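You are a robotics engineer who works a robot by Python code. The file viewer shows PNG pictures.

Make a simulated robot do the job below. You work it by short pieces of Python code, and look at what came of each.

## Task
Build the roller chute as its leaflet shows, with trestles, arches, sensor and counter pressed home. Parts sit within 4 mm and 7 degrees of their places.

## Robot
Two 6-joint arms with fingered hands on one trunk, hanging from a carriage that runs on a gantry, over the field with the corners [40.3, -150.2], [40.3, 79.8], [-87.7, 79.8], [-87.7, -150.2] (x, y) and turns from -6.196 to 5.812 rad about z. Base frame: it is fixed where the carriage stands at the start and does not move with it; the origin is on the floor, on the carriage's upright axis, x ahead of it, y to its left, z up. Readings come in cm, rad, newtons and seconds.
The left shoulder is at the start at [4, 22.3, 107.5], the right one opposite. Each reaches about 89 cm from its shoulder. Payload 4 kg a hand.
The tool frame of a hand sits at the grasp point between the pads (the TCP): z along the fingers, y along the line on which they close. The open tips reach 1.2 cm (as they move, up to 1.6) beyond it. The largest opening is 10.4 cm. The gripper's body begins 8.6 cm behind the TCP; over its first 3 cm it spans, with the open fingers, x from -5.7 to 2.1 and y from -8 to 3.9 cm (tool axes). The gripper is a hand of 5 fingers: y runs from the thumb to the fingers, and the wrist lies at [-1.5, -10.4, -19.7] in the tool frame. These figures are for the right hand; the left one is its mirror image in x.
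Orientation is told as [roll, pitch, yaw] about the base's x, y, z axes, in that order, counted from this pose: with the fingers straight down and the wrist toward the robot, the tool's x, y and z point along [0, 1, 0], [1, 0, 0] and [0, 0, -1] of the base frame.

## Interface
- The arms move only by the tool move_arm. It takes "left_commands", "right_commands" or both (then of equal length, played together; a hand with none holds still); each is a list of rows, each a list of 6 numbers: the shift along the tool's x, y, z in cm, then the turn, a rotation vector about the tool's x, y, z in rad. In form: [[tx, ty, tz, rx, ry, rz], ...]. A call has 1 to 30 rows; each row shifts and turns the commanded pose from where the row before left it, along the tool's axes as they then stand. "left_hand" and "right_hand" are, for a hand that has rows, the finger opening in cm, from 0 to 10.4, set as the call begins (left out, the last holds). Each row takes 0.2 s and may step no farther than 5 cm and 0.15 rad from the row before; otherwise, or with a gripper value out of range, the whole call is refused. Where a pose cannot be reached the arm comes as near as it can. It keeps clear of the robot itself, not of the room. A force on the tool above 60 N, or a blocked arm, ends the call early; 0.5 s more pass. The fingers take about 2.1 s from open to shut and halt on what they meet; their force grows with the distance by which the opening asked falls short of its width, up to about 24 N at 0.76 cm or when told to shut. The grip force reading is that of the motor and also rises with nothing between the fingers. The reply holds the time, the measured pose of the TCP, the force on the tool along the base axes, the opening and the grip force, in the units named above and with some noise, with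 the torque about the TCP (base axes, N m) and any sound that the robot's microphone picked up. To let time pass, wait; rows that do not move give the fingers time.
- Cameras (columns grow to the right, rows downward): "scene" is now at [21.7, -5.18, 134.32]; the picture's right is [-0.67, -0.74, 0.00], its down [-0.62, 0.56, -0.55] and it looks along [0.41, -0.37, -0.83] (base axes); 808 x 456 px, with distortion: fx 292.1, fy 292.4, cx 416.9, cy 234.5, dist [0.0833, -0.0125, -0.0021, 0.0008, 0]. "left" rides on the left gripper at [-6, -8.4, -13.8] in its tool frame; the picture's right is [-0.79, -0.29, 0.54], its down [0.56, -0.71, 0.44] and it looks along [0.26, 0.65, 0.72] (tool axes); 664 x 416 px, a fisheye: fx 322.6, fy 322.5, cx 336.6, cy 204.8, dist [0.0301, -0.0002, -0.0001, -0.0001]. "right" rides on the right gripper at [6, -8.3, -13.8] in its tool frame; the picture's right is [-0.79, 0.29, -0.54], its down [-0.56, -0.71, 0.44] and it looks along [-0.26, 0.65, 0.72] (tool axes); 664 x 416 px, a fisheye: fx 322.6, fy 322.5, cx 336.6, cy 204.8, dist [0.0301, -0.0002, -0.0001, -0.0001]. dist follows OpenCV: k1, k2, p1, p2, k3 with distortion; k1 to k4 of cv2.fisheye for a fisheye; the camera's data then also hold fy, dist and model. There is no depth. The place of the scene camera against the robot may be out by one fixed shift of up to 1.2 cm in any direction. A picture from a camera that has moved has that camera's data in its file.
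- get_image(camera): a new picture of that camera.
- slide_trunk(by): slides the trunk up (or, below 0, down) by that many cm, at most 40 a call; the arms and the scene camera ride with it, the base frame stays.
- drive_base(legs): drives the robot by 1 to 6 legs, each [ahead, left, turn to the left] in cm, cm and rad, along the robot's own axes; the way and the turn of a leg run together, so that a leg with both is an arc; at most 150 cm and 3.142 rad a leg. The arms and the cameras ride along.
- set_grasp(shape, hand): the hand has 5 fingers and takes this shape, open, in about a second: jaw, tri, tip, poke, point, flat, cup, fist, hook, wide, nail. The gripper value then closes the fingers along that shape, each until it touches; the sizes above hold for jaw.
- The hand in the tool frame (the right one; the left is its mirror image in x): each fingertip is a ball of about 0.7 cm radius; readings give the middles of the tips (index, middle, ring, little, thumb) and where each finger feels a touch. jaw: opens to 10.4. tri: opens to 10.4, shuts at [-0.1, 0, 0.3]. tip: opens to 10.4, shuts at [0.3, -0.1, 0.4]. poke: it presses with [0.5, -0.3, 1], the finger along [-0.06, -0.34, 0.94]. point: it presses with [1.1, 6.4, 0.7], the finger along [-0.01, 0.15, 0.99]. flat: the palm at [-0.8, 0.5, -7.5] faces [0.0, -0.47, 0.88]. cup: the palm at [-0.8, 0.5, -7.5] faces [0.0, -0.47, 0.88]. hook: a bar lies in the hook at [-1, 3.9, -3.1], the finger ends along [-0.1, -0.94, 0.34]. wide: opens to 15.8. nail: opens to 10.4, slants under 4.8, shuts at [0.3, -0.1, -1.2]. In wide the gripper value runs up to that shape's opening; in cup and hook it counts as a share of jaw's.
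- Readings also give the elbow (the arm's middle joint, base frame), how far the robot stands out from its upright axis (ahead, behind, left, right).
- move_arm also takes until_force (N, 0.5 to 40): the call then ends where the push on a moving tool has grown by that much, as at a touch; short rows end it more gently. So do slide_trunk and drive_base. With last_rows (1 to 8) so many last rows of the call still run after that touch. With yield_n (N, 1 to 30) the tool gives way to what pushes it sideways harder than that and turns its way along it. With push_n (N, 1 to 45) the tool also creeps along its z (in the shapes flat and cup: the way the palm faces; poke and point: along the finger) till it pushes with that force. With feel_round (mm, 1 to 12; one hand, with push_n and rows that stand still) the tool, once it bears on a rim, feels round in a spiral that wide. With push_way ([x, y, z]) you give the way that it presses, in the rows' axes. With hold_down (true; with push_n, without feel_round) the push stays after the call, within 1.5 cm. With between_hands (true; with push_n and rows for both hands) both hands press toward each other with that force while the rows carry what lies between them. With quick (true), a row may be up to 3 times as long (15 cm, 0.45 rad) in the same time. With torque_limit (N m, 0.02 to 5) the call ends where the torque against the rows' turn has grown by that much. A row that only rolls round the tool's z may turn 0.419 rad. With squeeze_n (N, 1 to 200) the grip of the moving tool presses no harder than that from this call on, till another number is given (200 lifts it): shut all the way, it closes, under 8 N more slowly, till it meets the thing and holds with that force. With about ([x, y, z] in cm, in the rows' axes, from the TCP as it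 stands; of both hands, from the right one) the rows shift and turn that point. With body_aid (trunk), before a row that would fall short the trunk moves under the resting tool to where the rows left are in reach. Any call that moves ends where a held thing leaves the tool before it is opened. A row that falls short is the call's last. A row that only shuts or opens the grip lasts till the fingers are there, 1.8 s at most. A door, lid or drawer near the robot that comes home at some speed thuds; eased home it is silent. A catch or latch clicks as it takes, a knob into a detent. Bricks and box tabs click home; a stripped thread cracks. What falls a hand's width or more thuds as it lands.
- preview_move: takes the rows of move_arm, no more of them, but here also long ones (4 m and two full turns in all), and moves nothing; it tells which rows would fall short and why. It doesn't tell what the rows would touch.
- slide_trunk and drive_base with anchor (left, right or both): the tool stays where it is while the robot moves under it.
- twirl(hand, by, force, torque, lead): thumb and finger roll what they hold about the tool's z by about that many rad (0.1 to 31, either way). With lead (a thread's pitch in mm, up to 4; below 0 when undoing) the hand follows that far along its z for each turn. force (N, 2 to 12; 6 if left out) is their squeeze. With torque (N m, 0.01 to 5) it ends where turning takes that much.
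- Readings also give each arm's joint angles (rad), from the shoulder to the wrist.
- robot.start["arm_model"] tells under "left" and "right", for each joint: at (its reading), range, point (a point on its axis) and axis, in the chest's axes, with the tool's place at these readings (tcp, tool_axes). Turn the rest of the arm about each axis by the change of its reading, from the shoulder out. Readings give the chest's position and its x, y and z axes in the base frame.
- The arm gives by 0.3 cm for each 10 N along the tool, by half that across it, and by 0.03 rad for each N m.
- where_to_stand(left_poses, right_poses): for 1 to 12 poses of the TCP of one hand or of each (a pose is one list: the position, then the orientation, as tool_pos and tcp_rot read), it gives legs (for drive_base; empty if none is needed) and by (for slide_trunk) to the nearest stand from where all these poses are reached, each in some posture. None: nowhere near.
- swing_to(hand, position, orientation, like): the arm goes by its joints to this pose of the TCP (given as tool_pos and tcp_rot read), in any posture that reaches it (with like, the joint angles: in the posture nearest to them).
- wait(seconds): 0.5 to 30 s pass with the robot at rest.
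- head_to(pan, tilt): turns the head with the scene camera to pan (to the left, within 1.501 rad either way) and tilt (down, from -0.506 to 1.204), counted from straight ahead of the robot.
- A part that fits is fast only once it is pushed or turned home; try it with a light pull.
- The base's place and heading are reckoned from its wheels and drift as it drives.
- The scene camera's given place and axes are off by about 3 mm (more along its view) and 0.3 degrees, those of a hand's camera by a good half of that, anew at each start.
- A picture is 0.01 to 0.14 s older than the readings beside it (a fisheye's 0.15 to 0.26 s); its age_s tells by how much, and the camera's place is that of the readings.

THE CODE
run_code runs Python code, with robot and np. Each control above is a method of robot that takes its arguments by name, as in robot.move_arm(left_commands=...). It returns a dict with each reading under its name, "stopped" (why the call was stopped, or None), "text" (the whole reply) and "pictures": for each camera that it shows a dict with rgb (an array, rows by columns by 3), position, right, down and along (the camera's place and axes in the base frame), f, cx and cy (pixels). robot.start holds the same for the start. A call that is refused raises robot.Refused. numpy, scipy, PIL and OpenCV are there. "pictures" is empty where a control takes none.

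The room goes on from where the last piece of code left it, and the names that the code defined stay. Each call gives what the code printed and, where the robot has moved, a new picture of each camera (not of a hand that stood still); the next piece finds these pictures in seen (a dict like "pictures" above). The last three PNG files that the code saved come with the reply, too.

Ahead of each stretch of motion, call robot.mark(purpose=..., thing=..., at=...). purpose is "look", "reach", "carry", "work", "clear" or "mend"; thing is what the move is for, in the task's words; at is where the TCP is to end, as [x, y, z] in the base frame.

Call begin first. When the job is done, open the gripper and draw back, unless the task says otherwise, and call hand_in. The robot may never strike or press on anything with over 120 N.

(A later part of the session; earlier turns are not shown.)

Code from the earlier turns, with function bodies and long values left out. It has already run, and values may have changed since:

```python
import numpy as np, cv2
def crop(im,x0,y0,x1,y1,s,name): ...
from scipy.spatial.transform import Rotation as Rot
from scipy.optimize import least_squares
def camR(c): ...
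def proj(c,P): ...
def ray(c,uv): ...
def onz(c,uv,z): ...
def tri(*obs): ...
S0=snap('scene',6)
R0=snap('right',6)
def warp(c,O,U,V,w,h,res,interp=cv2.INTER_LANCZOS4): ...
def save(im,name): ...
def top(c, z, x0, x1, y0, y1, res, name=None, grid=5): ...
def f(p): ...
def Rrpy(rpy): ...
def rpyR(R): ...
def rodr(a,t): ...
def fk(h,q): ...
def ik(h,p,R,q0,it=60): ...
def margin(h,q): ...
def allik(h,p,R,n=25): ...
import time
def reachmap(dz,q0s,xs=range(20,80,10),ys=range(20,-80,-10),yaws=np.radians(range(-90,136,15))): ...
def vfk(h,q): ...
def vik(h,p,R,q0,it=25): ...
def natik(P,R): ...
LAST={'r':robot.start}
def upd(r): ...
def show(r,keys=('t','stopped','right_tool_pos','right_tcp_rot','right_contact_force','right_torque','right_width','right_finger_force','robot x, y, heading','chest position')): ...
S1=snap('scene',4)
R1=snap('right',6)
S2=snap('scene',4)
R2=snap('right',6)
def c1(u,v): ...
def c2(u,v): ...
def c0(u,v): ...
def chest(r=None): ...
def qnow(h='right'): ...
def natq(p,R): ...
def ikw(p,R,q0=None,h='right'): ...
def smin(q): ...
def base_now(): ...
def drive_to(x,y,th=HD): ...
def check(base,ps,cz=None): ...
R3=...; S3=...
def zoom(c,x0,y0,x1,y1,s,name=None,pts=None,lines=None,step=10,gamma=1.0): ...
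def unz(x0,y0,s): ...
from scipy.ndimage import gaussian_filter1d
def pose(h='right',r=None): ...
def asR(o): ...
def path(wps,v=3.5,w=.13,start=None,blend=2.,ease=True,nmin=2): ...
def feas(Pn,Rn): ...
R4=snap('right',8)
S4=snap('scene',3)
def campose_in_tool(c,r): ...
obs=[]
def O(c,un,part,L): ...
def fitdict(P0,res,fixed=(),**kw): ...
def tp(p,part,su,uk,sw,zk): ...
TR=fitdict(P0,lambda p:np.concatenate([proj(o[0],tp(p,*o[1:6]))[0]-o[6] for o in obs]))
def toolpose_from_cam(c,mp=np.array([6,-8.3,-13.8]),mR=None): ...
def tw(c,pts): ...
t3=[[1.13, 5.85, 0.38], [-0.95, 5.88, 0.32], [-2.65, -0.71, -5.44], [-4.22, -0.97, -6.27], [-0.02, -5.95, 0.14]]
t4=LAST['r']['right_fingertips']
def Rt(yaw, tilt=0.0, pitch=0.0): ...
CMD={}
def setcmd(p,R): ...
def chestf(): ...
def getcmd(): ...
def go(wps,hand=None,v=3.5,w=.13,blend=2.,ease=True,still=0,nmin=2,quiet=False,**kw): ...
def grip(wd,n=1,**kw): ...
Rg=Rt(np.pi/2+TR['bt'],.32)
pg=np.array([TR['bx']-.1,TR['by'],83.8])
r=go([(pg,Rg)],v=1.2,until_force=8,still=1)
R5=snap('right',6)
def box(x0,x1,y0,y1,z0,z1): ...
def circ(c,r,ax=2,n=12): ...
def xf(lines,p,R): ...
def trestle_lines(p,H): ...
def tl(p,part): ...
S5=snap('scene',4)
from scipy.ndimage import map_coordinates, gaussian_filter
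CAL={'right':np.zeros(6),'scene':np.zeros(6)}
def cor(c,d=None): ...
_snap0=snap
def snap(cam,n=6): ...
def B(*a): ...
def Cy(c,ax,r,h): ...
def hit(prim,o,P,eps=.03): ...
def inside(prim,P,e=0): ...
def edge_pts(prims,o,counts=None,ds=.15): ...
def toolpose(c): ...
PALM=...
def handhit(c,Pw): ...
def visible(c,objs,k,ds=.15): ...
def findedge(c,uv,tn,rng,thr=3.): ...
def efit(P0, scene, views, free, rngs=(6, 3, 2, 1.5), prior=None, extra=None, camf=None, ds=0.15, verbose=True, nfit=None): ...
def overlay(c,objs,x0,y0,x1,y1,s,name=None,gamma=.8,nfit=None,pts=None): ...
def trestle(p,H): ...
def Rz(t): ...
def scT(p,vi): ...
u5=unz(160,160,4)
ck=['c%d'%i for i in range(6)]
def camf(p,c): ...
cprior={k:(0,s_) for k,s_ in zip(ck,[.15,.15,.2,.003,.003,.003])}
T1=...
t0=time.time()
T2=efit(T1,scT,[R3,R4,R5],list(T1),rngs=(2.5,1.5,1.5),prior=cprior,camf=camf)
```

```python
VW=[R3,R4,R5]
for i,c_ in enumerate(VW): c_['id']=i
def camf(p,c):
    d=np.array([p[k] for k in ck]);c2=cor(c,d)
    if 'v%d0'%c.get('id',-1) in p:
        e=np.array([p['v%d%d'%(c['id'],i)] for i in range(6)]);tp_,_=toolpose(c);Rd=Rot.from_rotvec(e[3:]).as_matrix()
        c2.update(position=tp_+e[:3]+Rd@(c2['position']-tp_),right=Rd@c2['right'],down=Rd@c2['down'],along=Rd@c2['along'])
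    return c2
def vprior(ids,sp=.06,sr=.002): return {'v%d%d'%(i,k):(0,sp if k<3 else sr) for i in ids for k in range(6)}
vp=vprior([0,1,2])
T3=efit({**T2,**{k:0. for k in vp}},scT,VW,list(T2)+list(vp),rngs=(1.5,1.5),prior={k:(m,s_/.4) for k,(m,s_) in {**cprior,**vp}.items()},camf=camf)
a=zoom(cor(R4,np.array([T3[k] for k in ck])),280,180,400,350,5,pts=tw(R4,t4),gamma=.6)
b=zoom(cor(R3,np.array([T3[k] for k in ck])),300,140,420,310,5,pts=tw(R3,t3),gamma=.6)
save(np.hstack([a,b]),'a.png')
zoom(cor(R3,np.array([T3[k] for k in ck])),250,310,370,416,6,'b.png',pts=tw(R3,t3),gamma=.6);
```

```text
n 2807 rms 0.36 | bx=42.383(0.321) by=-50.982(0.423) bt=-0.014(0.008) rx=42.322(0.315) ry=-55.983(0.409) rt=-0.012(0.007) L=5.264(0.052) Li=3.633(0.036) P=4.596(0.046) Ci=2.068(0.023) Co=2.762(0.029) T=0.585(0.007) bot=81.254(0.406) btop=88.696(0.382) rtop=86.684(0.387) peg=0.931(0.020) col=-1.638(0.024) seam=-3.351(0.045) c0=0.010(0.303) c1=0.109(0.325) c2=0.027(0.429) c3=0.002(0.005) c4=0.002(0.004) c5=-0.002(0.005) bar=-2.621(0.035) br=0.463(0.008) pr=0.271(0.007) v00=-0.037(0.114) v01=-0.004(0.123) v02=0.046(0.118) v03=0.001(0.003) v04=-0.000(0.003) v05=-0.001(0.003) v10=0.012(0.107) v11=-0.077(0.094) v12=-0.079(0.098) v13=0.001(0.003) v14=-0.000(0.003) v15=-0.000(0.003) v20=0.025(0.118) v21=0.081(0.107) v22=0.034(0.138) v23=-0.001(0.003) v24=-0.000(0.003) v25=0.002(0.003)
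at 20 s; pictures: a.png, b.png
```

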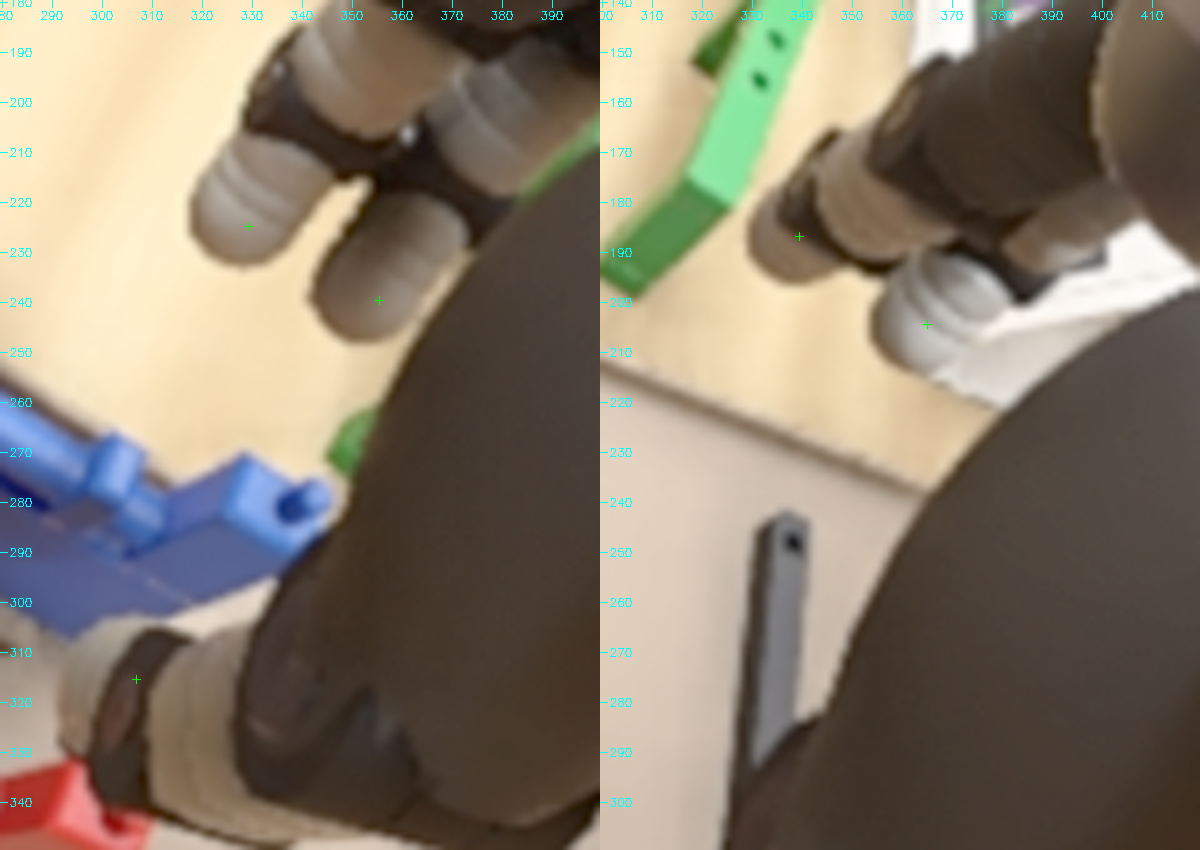

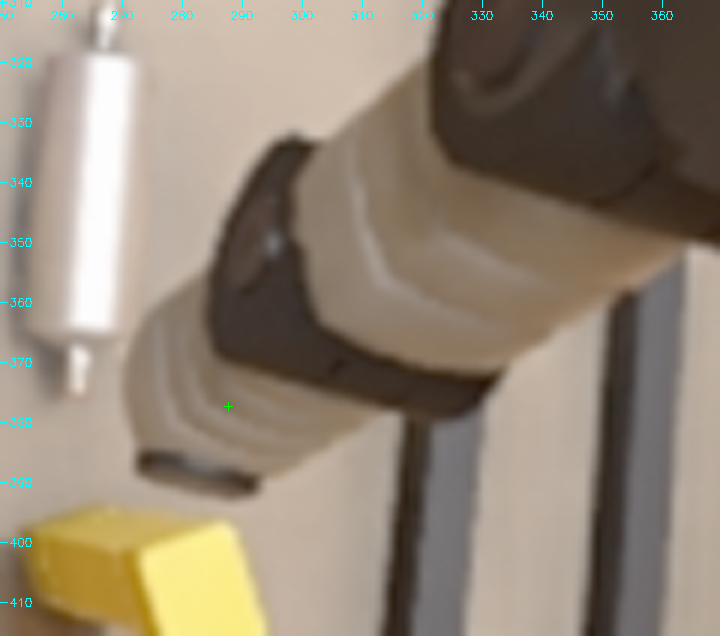

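```python
CAL['right']=np.array([T3[k] for k in ck]);TR=T3
pg=np.array([42.35,-50.98,84.15])
r=go([(pg,Rg)],nmin=2)
r=grip(0)
R6=snap('right',6)
robot.mark(purpose='carry',thing='blue trestle',at=[53,-28,85])
r=go([(pg+[0,0,2.0],Rg)],v=.8,until_force=15)
print(r['text'])
R7=snap('right',6)
```

```text
t=20.7; stopped=None; tool_pos=[42.34, -50.88, 84.25]; tcp_rot=[-0.314, -0.003, 1.554]; contact_force=[0.0, -0.2, -0.2]; torque=[0.01, 0.0, 0.03]; width=3.68; finger_force=0.0; robot x, y, heading=[-21.97, -57.19, 0.702]; chest position=[-22.18, -57.51, 131.24]
t=22.4; stopped=None; tool_pos=[42.34, -50.84, 84.24]; tcp_rot=[-0.315, -0.005, 1.552]; contact_force=[0.2, -0.6, 0.4]; torque=[0.04, 0.04, -0.01]; width=0.82; finger_force=12.9; robot x, y, heading=[-21.97, -57.19, 0.702]; chest position=[-22.18, -57.49, 131.24]
[[0.55, 0.85, 0.4], [-0.92, 0.95, 0.37], [-2.61, -0.73, -5.53], [-4.22, -0.97, -6.27], [-0.01, -1.71, 0.24]] [('right_touch', [[0.57, 0.16, 0.4], None, None, None, [-0.11, -0.95, 0.25]])]
t=23.9; stopped=None; tool_pos=[42.2, -51.02, 86.26]; tcp_rot=[-0.315, -0.004, 1.553]; contact_force=[0.4, -0.2, 0.3]; torque=[0.0, 0.01, -0.02]; width=0.59; finger_force=23.3; robot x, y, heading=[-21.97, -57.19, 0.702]; chest position=[-22.18, -57.49, 131.24]
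t: 23.9
left_tool_pos: [-4.69, 13.27, 123.26]
left_tcp_rot: [0.0, 0.001, 0.706]
left_contact_force: [-0.2, -0.2, 0.5]
left_torque: [-0.01, 0.01, 0.01]
left_width: 10.37
left_finger_force: 0.0
left_shape: jaw
left_fingertips: [[-1.11, 5.79, 0.29], [1.02, 5.92, 0.42], [3.1, 5.89, 0.03], [5.45, 5.52, -1.79], [-0.05, -5.86, 0.22]]
left_joint angles: [0.988, 0.463, 0.0, 1.663, 0.478, -1.997, 0.045]
left_elbow: [-22.5, -8.56, 117.23]
right_tool_pos: [42.2, -51.02, 86.26]
right_tcp_rot: [-0.315, -0.004, 1.553]
right_contact_force: [0.4, -0.2, 0.3]
right_torque: [0.0, 0.01, -0.02]
right_width: 0.59
right_finger_force: 23.3
right_shape: tri
right_fingertips: [[0.55, 0.85, 0.4], [-0.99, 0.83, 0.24], [-2.69, -0.5, -6.48], [-4.2, -0.86, -7.08], [0.02, -1.23, 0.27]]
right_touch: [[0.68, 0.36, 0.26], [-0.98, 0.45, 0.27], -, -, [-0.01, -0.77, 0.35]]
right_joint angles: [0.145, 0.428, 0.0, 1.733, 0.712, -1.203, -0.895]
right_elbow: [10.36, -77.72, 100.48]
right joints allow a turn about the tool's z of: [3.84, -1.396]
trunk travel left (down, up): [-64.8, 15.2]
robot x, y, heading: [-21.97, -57.19, 0.702]
stands out: [66.8, 9.4, 48.7, 46.1]
chest position: [-22.18, -57.49, 131.24]
chest axes: [[0.7615, 0.6482, 0.0], [-0.6482, 0.7615, 0.0001], [0.0, -0.0001, 1.0]]
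head pan, tilt: [-0.899, 0.981]
at 24 s; pictures: scene, right
```

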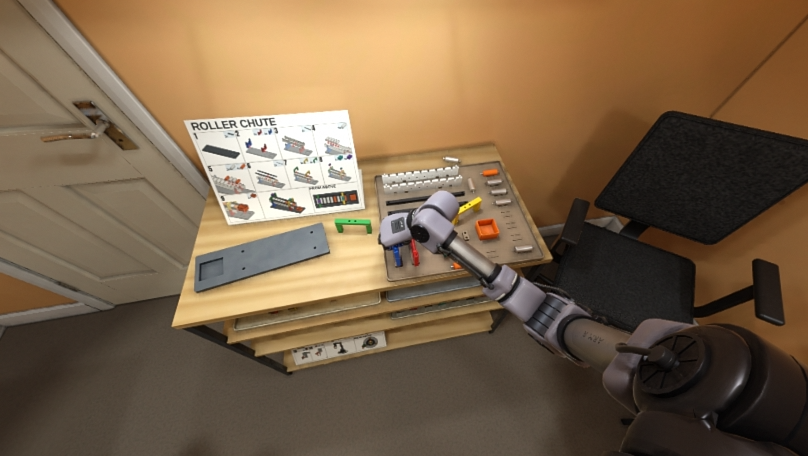

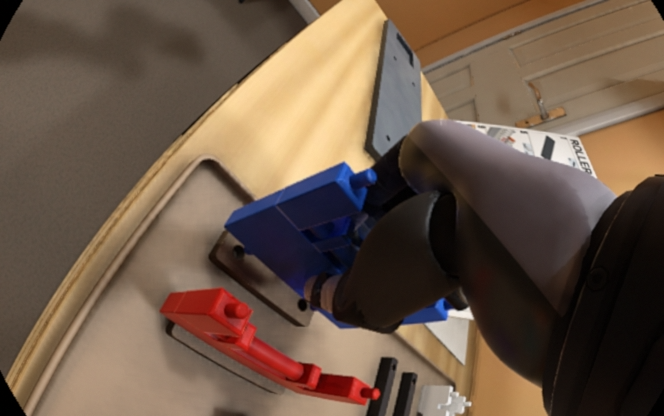

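```python
TD=dict(L=5.28,Li=3.645,P=4.61,Ci=2.075,Co=2.77,T=.588,peg=.935,col=-1.645,seam=-3.365,bar=-2.63,br=.465,pr=.272)
BLUE=trestle(TD,7.47);RED=trestle(TD,5.46)
pk=['x','y','z','rx','ry','rz']
def fitpose(prims,p,R,views,others=(),rngs=(8,5,3,2,1.5),free=pk,prior=None,ds=.15,verbose=True):
    p=np.array(p,float)
    def sc(q,vi): return [(prims,p+[q['x'],q['y'],q['z']],Rot.from_rotvec([q['rx'],q['ry'],q['rz']]).as_matrix()@R)]+list(others)
    q=efit({k:0. for k in pk},sc,views,list(free),rngs=rngs,prior=prior,nfit=1,ds=ds,verbose=verbose)
    return sc(q,0)[0]
def eul(R): return Rot.from_matrix(R).as_euler('xyz')
def intool(c,ob):
    p,R=toolpose(c);return R.T@(ob[1]-p),R.T@ob[2]
ob5=fitpose(BLUE,[42.38,-50.98,81.25],Rz(-.014),[R5]);print(ob5[1],eul(ob5[2]))
ob6=fitpose(BLUE,ob5[1],ob5[2],[R6]);print(ob6[1],eul(ob6[2]))
ob7=fitpose(BLUE,ob6[1]+[-.1,0,2],ob6[2],[R7],rngs=(14,10,8,5,3,2,1.5));print(ob7[1],eul(ob7[2]))
a=overlay(R6,[ob6],200,140,480,360,3);b=overlay(R7,[ob7],200,140,480,360,5,'b.png')
save(a,'a.png')
```

```text
n 284 rms 0.37 | x=0.011(0.022) y=-0.137(0.026) z=0.029(0.047) rx=0.014(0.004) ry=-0.008(0.003) rz=-0.020(0.005)
[ 42.391 -51.117  81.279] [ 0.015 -0.008 -0.034]
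n 290 rms 0.35 | x=0.200(0.021) y=0.051(0.028) z=0.079(0.049) rx=-0.005(0.004) ry=0.001(0.003) rz=-0.001(0.005)
[ 42.591 -51.066  81.358] [ 0.01  -0.007 -0.035]
n 295 rms 0.35 | x=-0.070(0.020) y=0.097(0.027) z=0.002(0.048) rx=-0.027(0.004) ry=0.006(0.003) rz=-0.015(0.005)
[ 42.421 -50.969  83.36 ] [-0.017 -0.002 -0.05 ]
at 24 s; pictures: b.png, a.png
```

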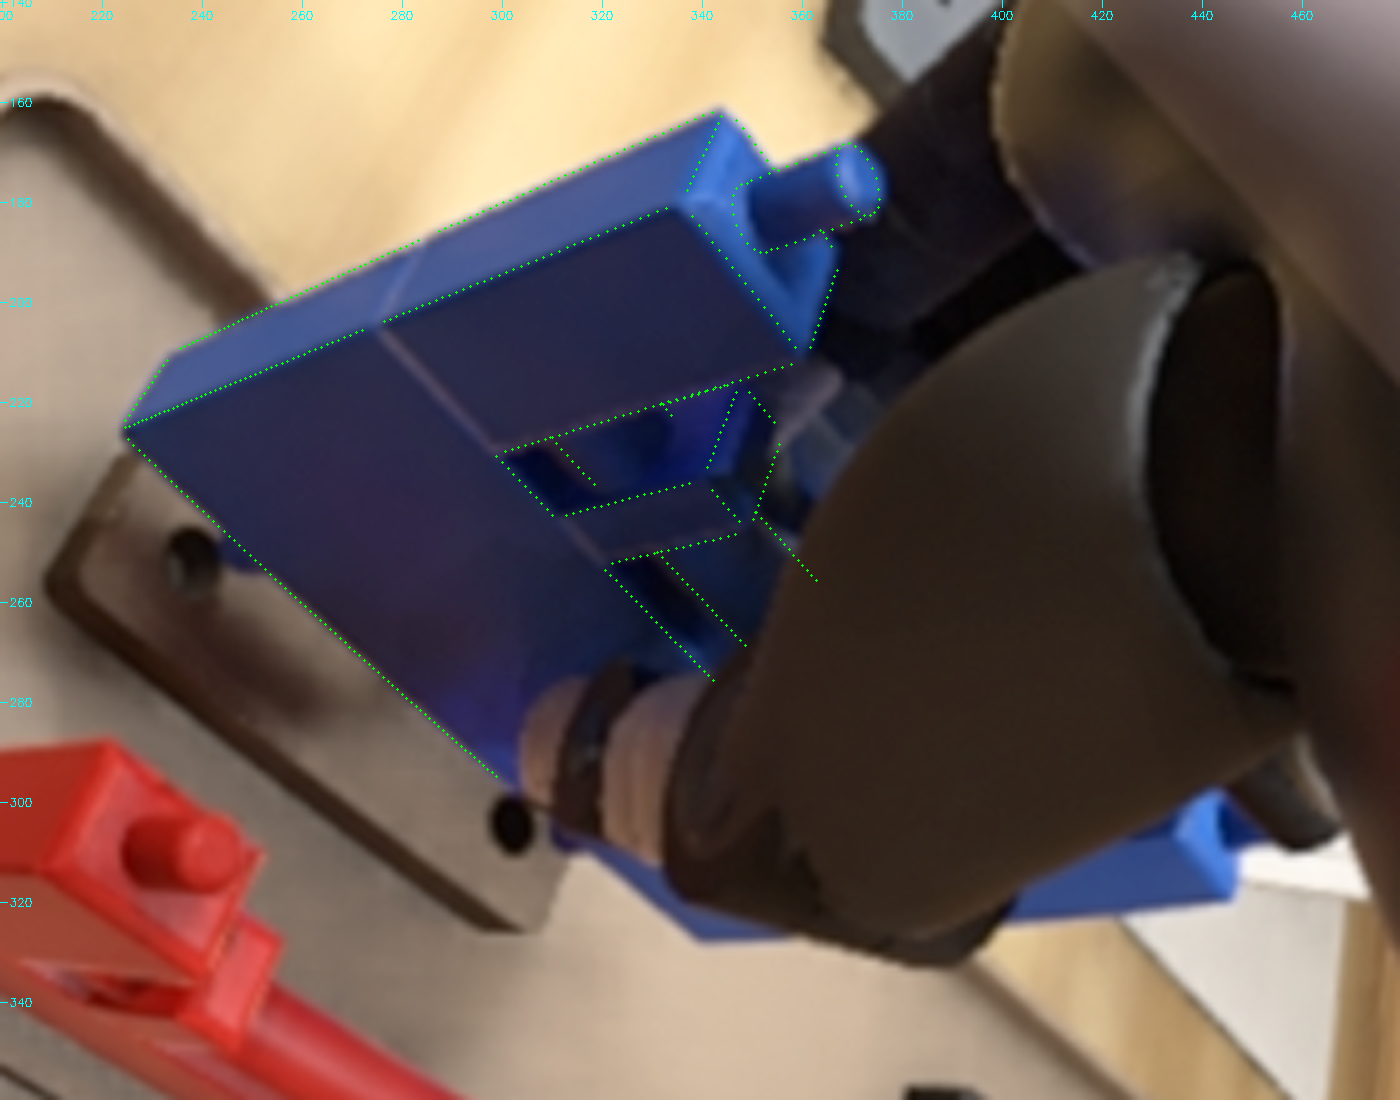

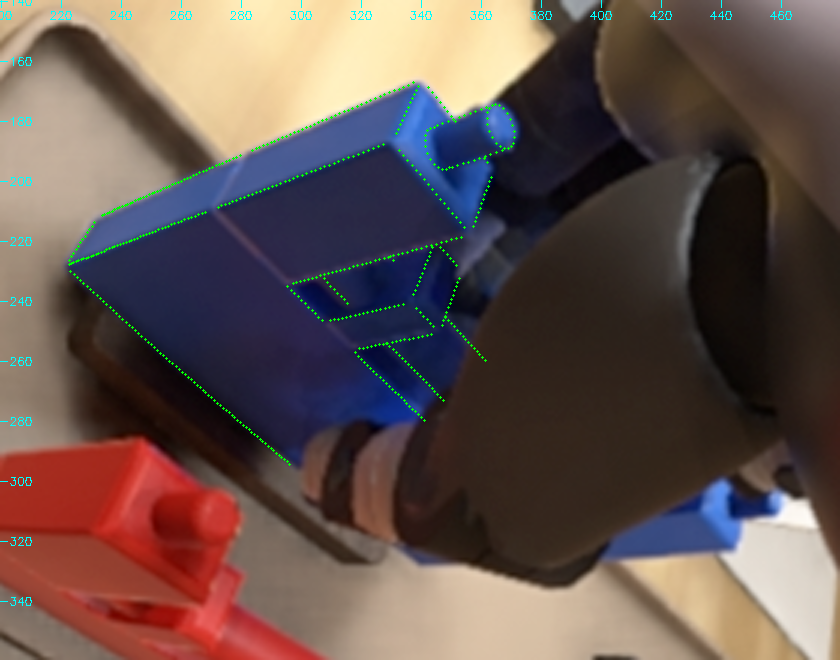

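```python
PALM=np.array([(664,165),(612,182),(560,155),(480,118),(432,114),(408,124),(396,150),(398,180),(410,198),(452,200),(453,275),(465,312),(490,358),(535,396),(540,416),(664,416)],np.int32)
THY=[-5.95,-2.7,-1.23,-.6]
THP=np.array([[(270,375),(285,350),(290,333),(323,318),(325,297),(345,280),(360,243),(392,208),(432,191),(458,200),(458,290),(398,335),(385,354),(328,379),(292,394),(272,388)],
[(291,320),(297,306),(308,302),(330,301),(335,291),(347,282),(358,246),(392,205),(432,191),(458,200),(458,290),(402,335),(385,352),(335,349),(308,343),(293,330)],
[(303,290),(306,279),(322,271),(335,273),(340,272),(350,267),(365,235),(398,202),(435,190),(458,200),(459,283),(403,320),(388,334),(335,315),(311,306),(304,298)],
[(308,277),(311,267),(328,258),(338,261),(343,261),(352,258),(367,229),(400,200),(436,189),(458,200),(459,280),(403,313),(389,326),(336,302),(314,292),(308,285)]],float)
def handhit(c,Pw):
    if c['cam']!='right' : return np.zeros(len(Pw),bool)
    p,R=toolpose(c);P=(Pw-p)@R;o=R.T@(c['position']-p);t=np.array(c['tips']);bad=np.zeros(len(P),bool);balls=[]
    def chain(pts,rs):
        for a,b,ra,rb in zip(pts[:-1],pts[1:],rs[:-1],rs[1:]):
            for s in np.linspace(0,1,6): balls.append((np.array(a)*(1-s)+np.array(b)*s,ra*(1-s)+rb*s))
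    for i,kx in ((0,1.1),(1,-.9)):
        if t[i][2]>-3:
            mid=np.array([(t[i][0]+kx)/2,t[i][1]*.6+2.6,-3.3]);chain([t[i],t[i]*.5+mid*.5+[0,.3,.1],mid,(kx,3,-7.5)],[.8,.95,1.1,1.2])
    d=P-o;L=np.linalg.norm(d,axis=1);d/=L[:,None]
    for cc,r in balls:
        s=d@(cc-o);bad|=(np.linalg.norm(o+d*s[:,None]-cc,axis=1)<r)&(s<L+.3)
    m=np.zeros((416,664),np.uint8);cv2.fillPoly(m,[PALM],1)
    poly=np.array([[np.interp(t[4][1],THY,THP[:,i,k]) for k in (0,1)] for i in range(THP.shape[1])])
    cv2.fillPoly(m,[np.round(poly).astype(np.int32)],1);cv2.ellipse(m,(455,298),(18,14),0,0,360,1,-1);m=cv2.dilate(m,np.ones((7,7),np.uint8))
    uv=np.clip(np.round(proj(c,Pw)).astype(int),0,[663,415])
    return bad|((m[uv[:,1],uv[:,0]]>0)&(L>11))
_hit,_inside,_edge_pts=hit,inside,edge_pts
def Pl(pts): return ('poly',np.array(pts,float))
def hit(pr,o,P,eps=.03): return np.zeros(len(P),bool) if pr[0]=='poly' else _hit(pr,o,P,eps)
def inside(pr,P,e=0): return np.zeros(len(P),bool) if pr[0]=='poly' else _inside(pr,P,e)
def edge_pts(prims,o,counts=None,ds=.15):
    sol=[p for p in prims if p[0]!='poly'];assert all(p[0]!='poly' for p in prims[:len(sol)])
    if sol: P,T,cn,ids,N=_edge_pts(sol,o,counts,ds)
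    else: P,T,cn,ids,N=np.zeros((0,3)),np.zeros((0,3)),[],np.zeros(0,int),np.zeros((0,2,3))
    Ps=[P];Ts=[T];k=len(cn);cn=list(cn);ids=list(ids)
    for pi,pr in enumerate(prims[len(sol):]):
        L=pr[1];seg=np.diff(L,axis=0);l=np.linalg.norm(seg,axis=1);S=np.r_[0,np.cumsum(l)]
        n=counts[k] if counts else max(8 if len(L)>6 else 2,int(S[-1]/ds));k+=1;cn.append(n)
        s=(np.arange(n)+.5)/n*S[-1];i=np.searchsorted(S,s)-1
        Ps.append(L[i]+seg[i]*((s-S[i])/l[i])[:,None]);Ts.append(seg[i]/l[i][:,None]);ids+=[len(sol)+pi]*n
    P=np.concatenate(Ps);return P,np.concatenate(Ts),cn,np.array(ids),np.concatenate([N,np.zeros((len(P)-len(N),2,3))])
def addpegs(T,u=3.15,r=.27,l=.95): return T+[Cy((s*u,0,-l/2),2,r,l/2) for s in (-1,1)]
def plate(p):
    # origin: between the blue holes, on the top face; +y toward the pocket
    return [B(-p['W'],p['W'],p['y0'],p['y1'],-p['th'],0)]+[Pl(circ((s*p['hu'],y,0),p['hr'],n=24)) for s in (-1,1) for y in (0,p['D'])]+[Pl([(-p['pw'],p['pc']-p['pl'],0),(p['pw'],p['pc']-p['pl'],0),(p['pw'],p['pc']+p['pl'],0),(-p['pw'],p['pc']+p['pl'],0),(-p['pw'],p['pc']-p['pl'],0)])]
PD=dict(W=5.9,y0=-3.6,y1=32.3,th=1.2,hu=3.15,hr=.35,D=20.1,pw=2.95,pl=2.95,pc=28.2,x=52.7,y=-27.7,z=80.5,t=.158)
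def scP(p,vi): return [(plate(p),np.array([p['x'],p['y'],p['z']]),Rz(p['t']))]
PD0=efit(PD,scP,[S0],[k for k in PD if k not in('z',)],rngs=(5,3,2,1.5),ds=.3)
overlay(S0,scP(PD0,0),240,190,440,380,5,'a.png')
robot.mark(purpose='carry',thing='blue trestle',at=[52.7,-27.7,84])
r=go([(pg+[0,0,8],Rg)],v=3)
r=drive_to(-11.8,-34.2);show(r);setcmd(*pose())
R8=snap('right',8);S8=snap('scene',3)
```

```text
n 642 rms 0.11 | W=6.046(0.011) y0=247.018(0.023) y1=283.725(0.016) th=0.000(0.038) hu=3.129(0.000) hr=0.358(0.000) D=20.256(0.000) pw=3.070(0.000) pl=3.028(0.000) pc=28.643(0.000) x=94.331(0.259) y=-275.060(0.045) t=0.167(0.001)
t=25.4; stopped=None; tool_pos=[42.21, -50.98, 92.1]; tcp_rot=[-0.313, -0.004, 1.553]; contact_force=[-0.2, 0.0, -0.8]; torque=[0.03, 0.0, 0.05]; width=0.59; finger_force=24.3; robot x, y, heading=[-21.97, -57.19, 0.702]; chest position=[-22.18, -57.49, 131.24]
t=27.5; stopped=None; tool_pos=[52.4, -27.94, 92.22]; tcp_rot=[-0.313, -0.006, 1.551]; contact_force=[-0.1, -0.2, -1.2]; torque=[0.0, 0.01, -0.01]; width=0.59; finger_force=24.1; robot x, y, heading=[-12.11, -34.26, 0.702]; chest position=[-12.19, -34.27, 131.26]
at 28 s; pictures: scene, right, left, a.png
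```

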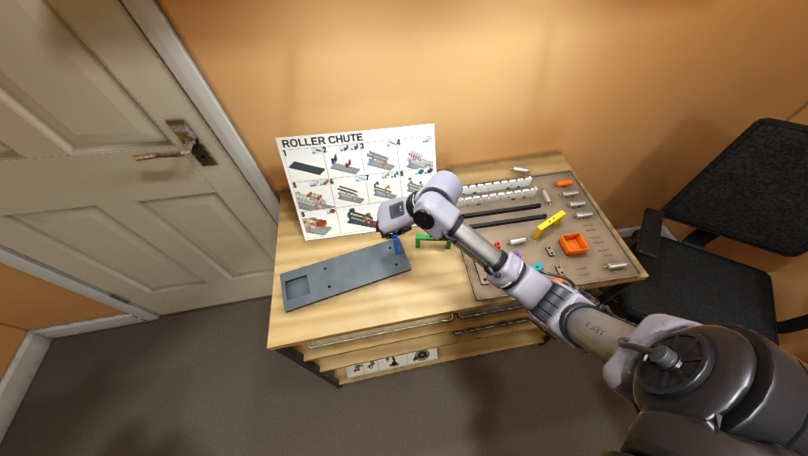

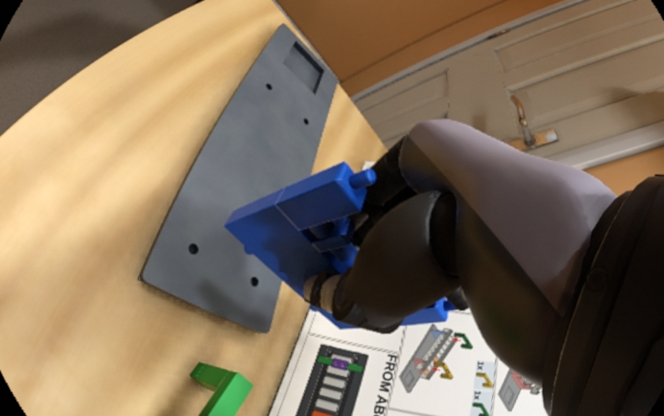

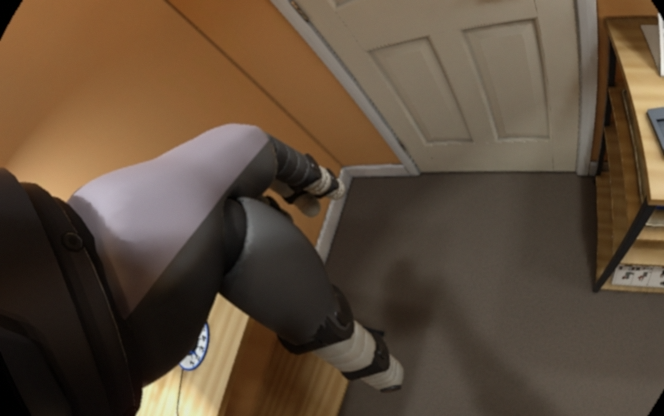

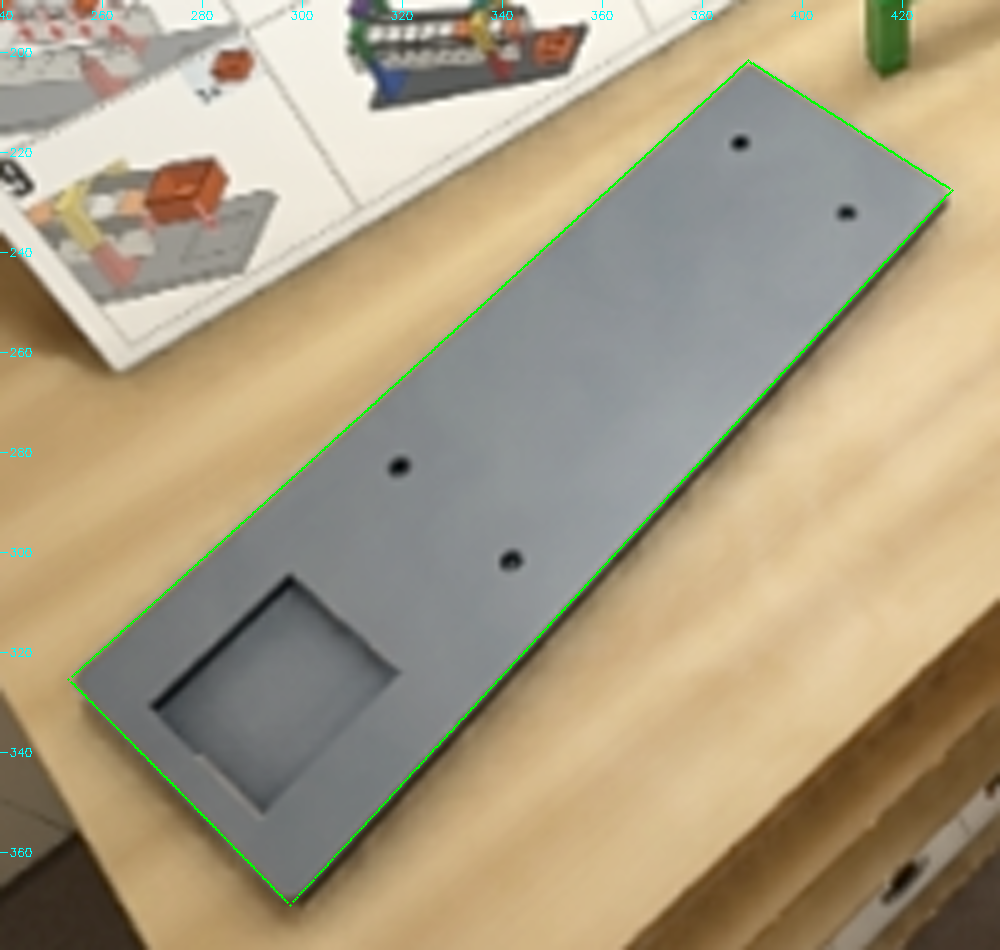

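```python
BLUE=addpegs(trestle(TD,7.47));RED=addpegs(trestle(TD,5.46))
def held(c,it):
    p,R=toolpose(c);return p+R@it[0],R@it[1]
it=intool(R7,ob7);ob8=fitpose(BLUE,*held(R8,it),[R8],rngs=(3,2,1.5));print(ob8[1],eul(ob8[2]))
c8=cor(R8);h1=onz(c8,(193.3,249),80.8);h2=onz(c8,(254.7,282),80.8);h3=onz(c8,(268.5,87),80.8);h4=onz(c8,(305.5,121.5),80.8);print(h1,h2,h3,h4,np.linalg.norm(h1-h2),np.linalg.norm(h3-h4),np.linalg.norm(h1-h3))
PD.update(x=(h1[0]+h2[0])/2,y=(h1[1]+h2[1])/2,z=80.8,t=np.arctan2(*(h2-h1)[1::-1]),W=6,y0=-3.6,y1=32.8,pw=3.05,pl=3.05,pc=28.5,th=1.0)
def scP(p,vi): return [(plate(p),np.array([p['x'],p['y'],p['z']]),Rz(p['t'])),ob8]
fr=[k for k in PD if k not in('hu',)]
PD1=efit(PD,scP,[R8],fr,rngs=(6,4,3,2,1.5),ds=.15,nfit=1,prior={k:(PD[k],.5) for k in fr})
overlay(R8,scP(PD1,0),120,10,480,350,3,'a.png')
zoom(R8,260,290,520,416,6,'b.png',gamma=1.3)
zoom(R8,130,200,330,340,6,'c.png',gamma=.7);
```

```text
n 332 rms 0.36 | x=0.017(0.018) y=0.099(0.015) z=-0.144(0.024) rx=-0.008(0.002) ry=0.008(0.002) rz=0.007(0.002)
[ 52.636 -28.012  89.075] [-0.027  0.005 -0.045]
[ 49.136 -27.028  80.8  ] [ 55.186 -25.958  80.8  ] [45.647 -7.594 80.8  ] [51.626 -6.496 80.8  ] 6.143621504319814 6.079030112682071 19.74564833830469
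n 960 rms 0.22 | W=6.009(0.116) y0=-3.698(0.356) y1=32.809(0.500) th=0.002(0.019) hr=0.350(0.500) D=20.100(0.500) pw=3.050(0.500) pl=3.050(0.500) pc=28.500(0.500) x=52.032(0.213) y=-26.607(0.356) z=80.728(0.433) t=0.177(0.000)
at 28 s; pictures: a.png, b.png, c.png
```

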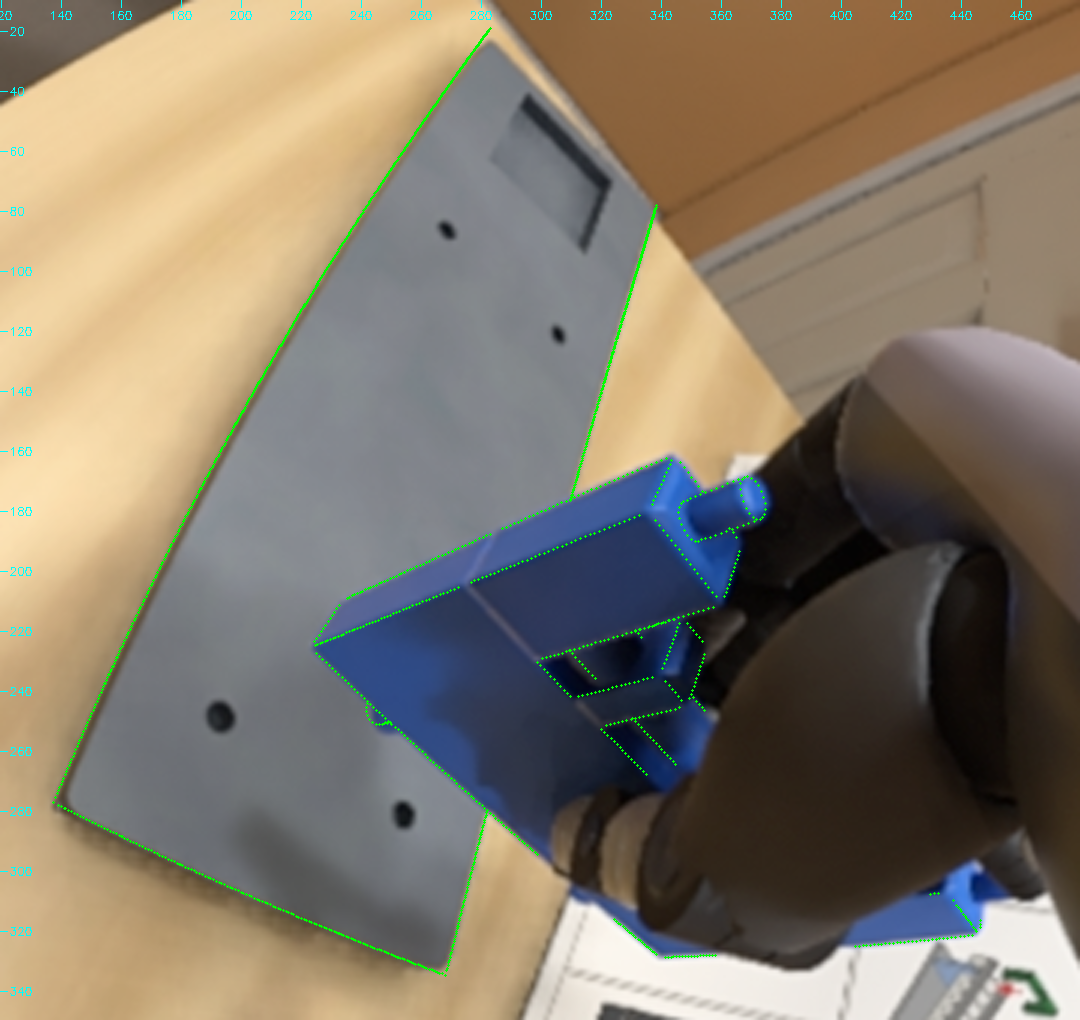

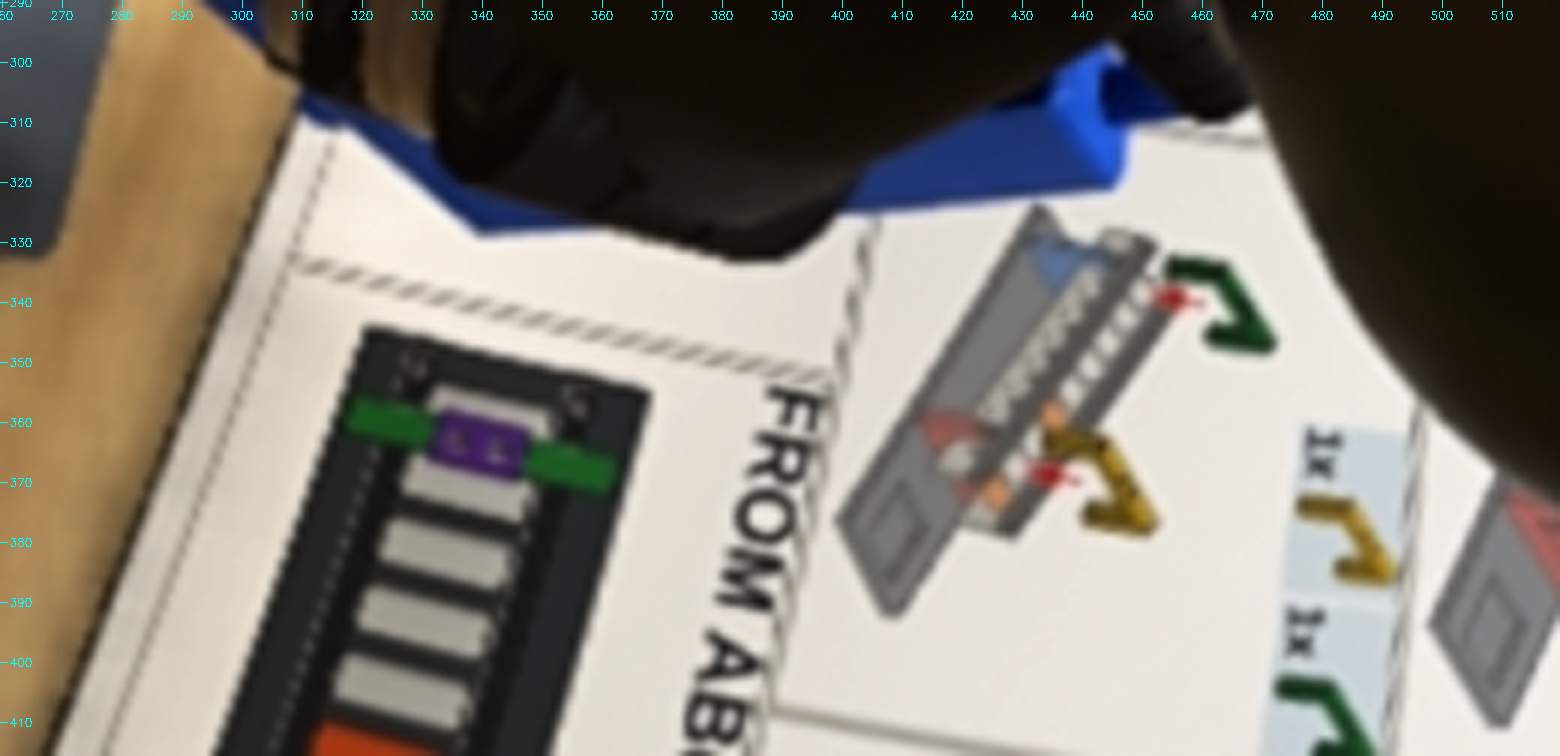

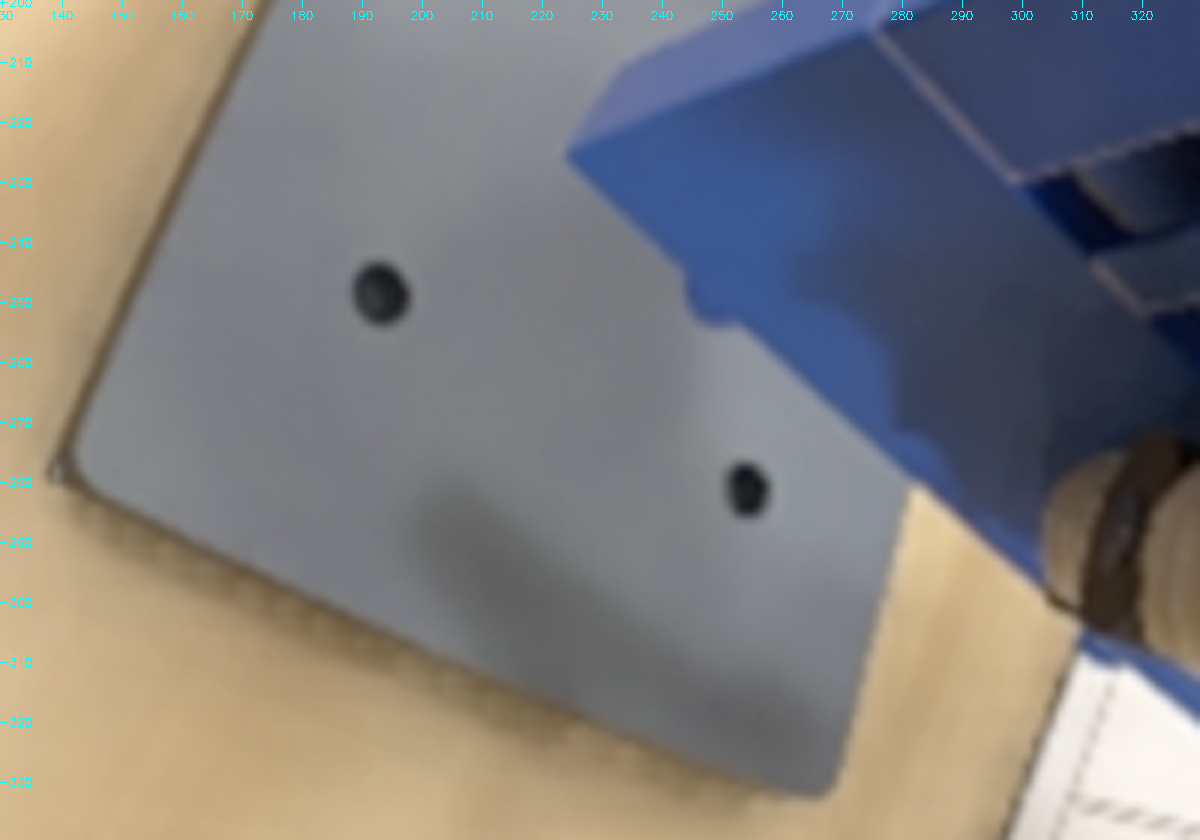

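```python
def scB(p,vi):
    o=[ob7,ob8][vi];return [([Cy((s*p['u'],0,-p['l']/2),2,p['r'],p['l']/2) for s in (-1,1)],o[1],o[2]),(BLUE[:-2],o[1],o[2])]
ob7=fitpose(BLUE,ob7[1],ob7[2],[R7],rngs=(2,1.5));
print(efit(dict(u=3.0,l=.95,r=.27),scB,[R7,R8],['u','l'],rngs=(3,2,1.5),nfit=1,ds=.05))
c7=cor(R7)
for z in (81.2,81.35):
    a,b=onz(c7,(238,251.5),z),onz(c7,(302.3,304.7),z);print(a,b,np.linalg.norm(a-b))
PD.update(hu=3.03,D=19.6,th=1.0,z=81.05,y1=32,pc=27.8,pw=2.95,pl=2.95,W=5.85)
fr=[k for k in PD if k not in('hu','th')]
PD1=efit(PD,scP,[R8],fr,rngs=(6,4,3,2,1.5),ds=.15,nfit=1,prior={k:(PD[k],.5) for k in fr})
overlay(R8,scP(PD1,0),120,10,480,350,3,'a.png');
```

```text
n 335 rms 0.35 | x=0.018(0.017) y=0.094(0.015) z=-0.141(0.025) rx=-0.013(0.002) ry=0.009(0.002) rz=0.012(0.002)
n 48 rms 0.43 | u=2.879(0.020) l=1.031(0.039)
{'u': np.float64(2.878878293309809), 'l': np.float64(1.0310815508598619), 'r': 0.27}
[ 39.506 -50.767  81.2  ] [ 45.572 -50.88   81.2  ] 6.067354913403534
[ 39.439 -50.844  81.35 ] [ 45.449 -50.956  81.35 ] 6.011261186392678
n 1091 rms 0.24 | W=5.839(0.033) y0=-3.815(0.033) y1=31.774(0.181) hr=0.372(0.016) D=19.694(0.120) pw=2.959(0.025) pl=2.941(0.036) pc=27.800(0.159) x=52.026(0.053) y=-26.538(0.059) z=80.941(0.124) t=0.176(0.000)
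at 28 s; pictures: a.png
```

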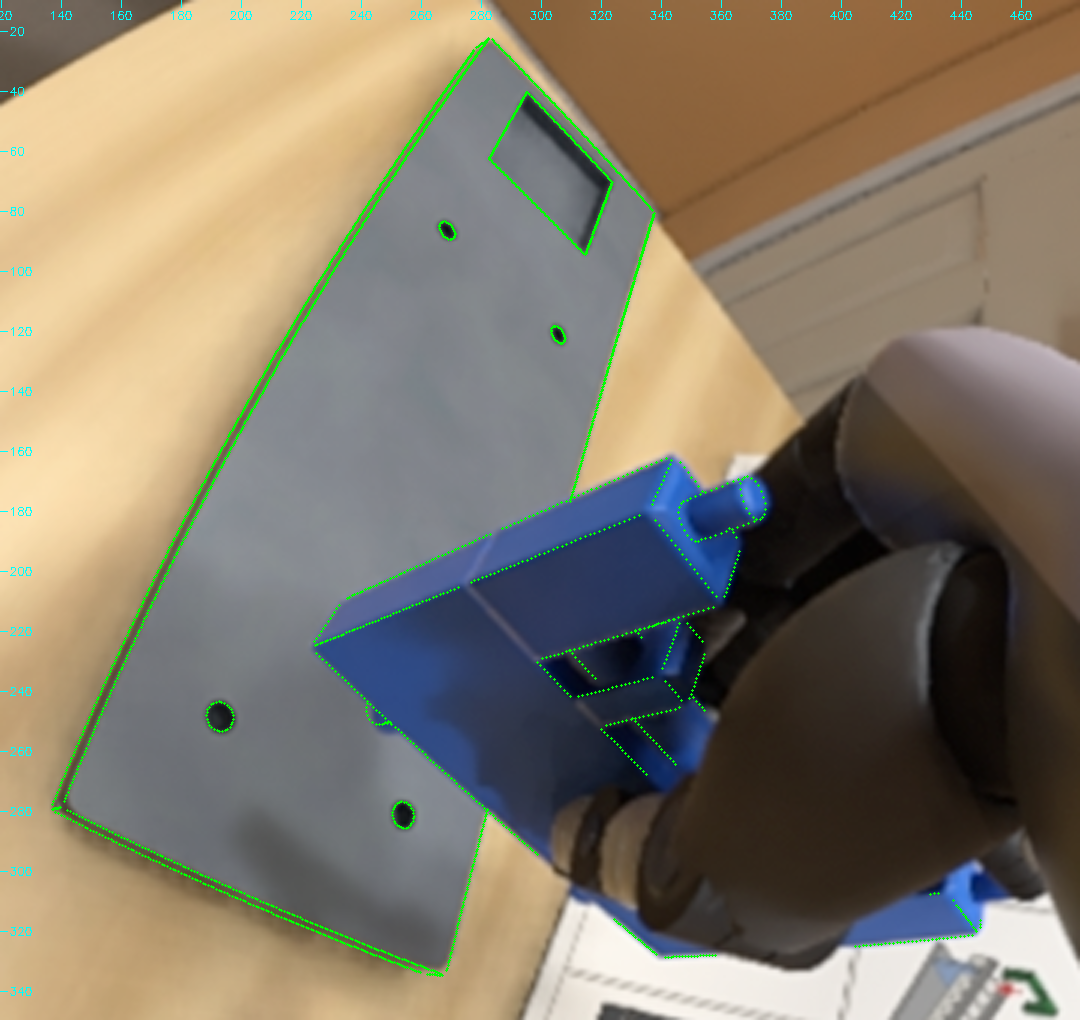

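```python
BLUE=addpegs(trestle(TD,7.47),3.0,.29,1.0);RED=addpegs(trestle(TD,5.46),3.0,.29,1.0)
PD=dict(PD1);k_=3.0/3.03
for k in ('W','y0','y1','hu','hr','D','pw','pl','pc'): PD[k]*=k_
def tool_for(c,ob,pt,Rt_):
    # tool pose that puts the held part (seen as ob in picture c) at pt,Rt_
    a,A=intool(c,ob);R=Rt_@A.T;return np.array(pt)-R@a,R
def fitplate(c,others,init,rngs=(4,3,2,1.5),free=('x','y','z','rz'),prior=None):
    return fitpose(plate(PD),init[1],init[2],[c],others,rngs=rngs,free=free,prior=prior)
ob8=fitpose(BLUE,ob8[1],ob8[2],[R8],rngs=(2,1.5));print(ob8[1],eul(ob8[2]))
pl8=fitplate(R8,[ob8],scP(PD,0)[0]);print(pl8[1],eul(pl8[2]))
p,R=tool_for(R8,ob8,pl8[1]+[0,0,1.7],pl8[2]);print(p,rpyR(R))
r=go([(p+[0,0,2],R),(p,R)],v=2.5,still=1)
R9=snap('right',8)
ob9=fitpose(BLUE,*held(R9,intool(R8,ob8)),[R9],rngs=(3,2,1.5));print(ob9[1],eul(ob9[2]))
pl9=fitplate(R9,[ob9],pl8);print(pl9[1],eul(pl9[2]))
def relto(a,b): return b[2].T@(a[1]-b[1]),eul(b[2].T@a[2])
print('part in plate frame',relto(ob9,pl9))
overlay(R9,[ob9,pl9],150,150,470,370,4,'a.png');
```

```text
n 336 rms 0.37 | x=0.004(0.017) y=0.001(0.015) z=-0.001(0.024) rx=-0.000(0.002) ry=-0.000(0.002) rz=-0.000(0.002)
[ 52.639 -28.012  89.074] [-0.027  0.005 -0.045]
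n 1066 rms 0.24 | x=-0.094(0.007) y=-0.095(0.009) z=0.220(0.013) rz=0.000(0.000)
[ 51.932 -26.632  81.161] [0.    0.    0.176]
[ 51.792 -26.734  85.878] [-0.32  -0.03   1.772]
t=29.5; stopped=None; tool_pos=[51.82, -26.71, 85.86]; tcp_rot=[-0.322, -0.03, 1.772]; contact_force=[0.1, -0.2, -0.2]; torque=[0.0, -0.01, -0.01]; width=0.6; finger_force=23.6; robot x, y, heading=[-11.89, -34.02, 0.7]; chest position=[-12.17, -34.22, 131.26]
n 341 rms 0.38 | x=-0.014(0.017) y=-0.035(0.021) z=0.026(0.026) rx=0.002(0.003) ry=0.000(0.002) rz=-0.001(0.002)
[ 52.087 -26.733  82.834] [ 0.001 -0.004  0.174]
n 985 rms 0.25 | x=-0.026(0.006) y=-0.124(0.008) z=0.016(0.012) rz=-0.001(0.000)
[ 51.907 -26.757  81.177] [0.    0.    0.176]
part in plate frame (array([ 0.182, -0.008,  1.656]), array([ 0.001, -0.004, -0.002]))
at 29 s; pictures: scene, right, a.png
```

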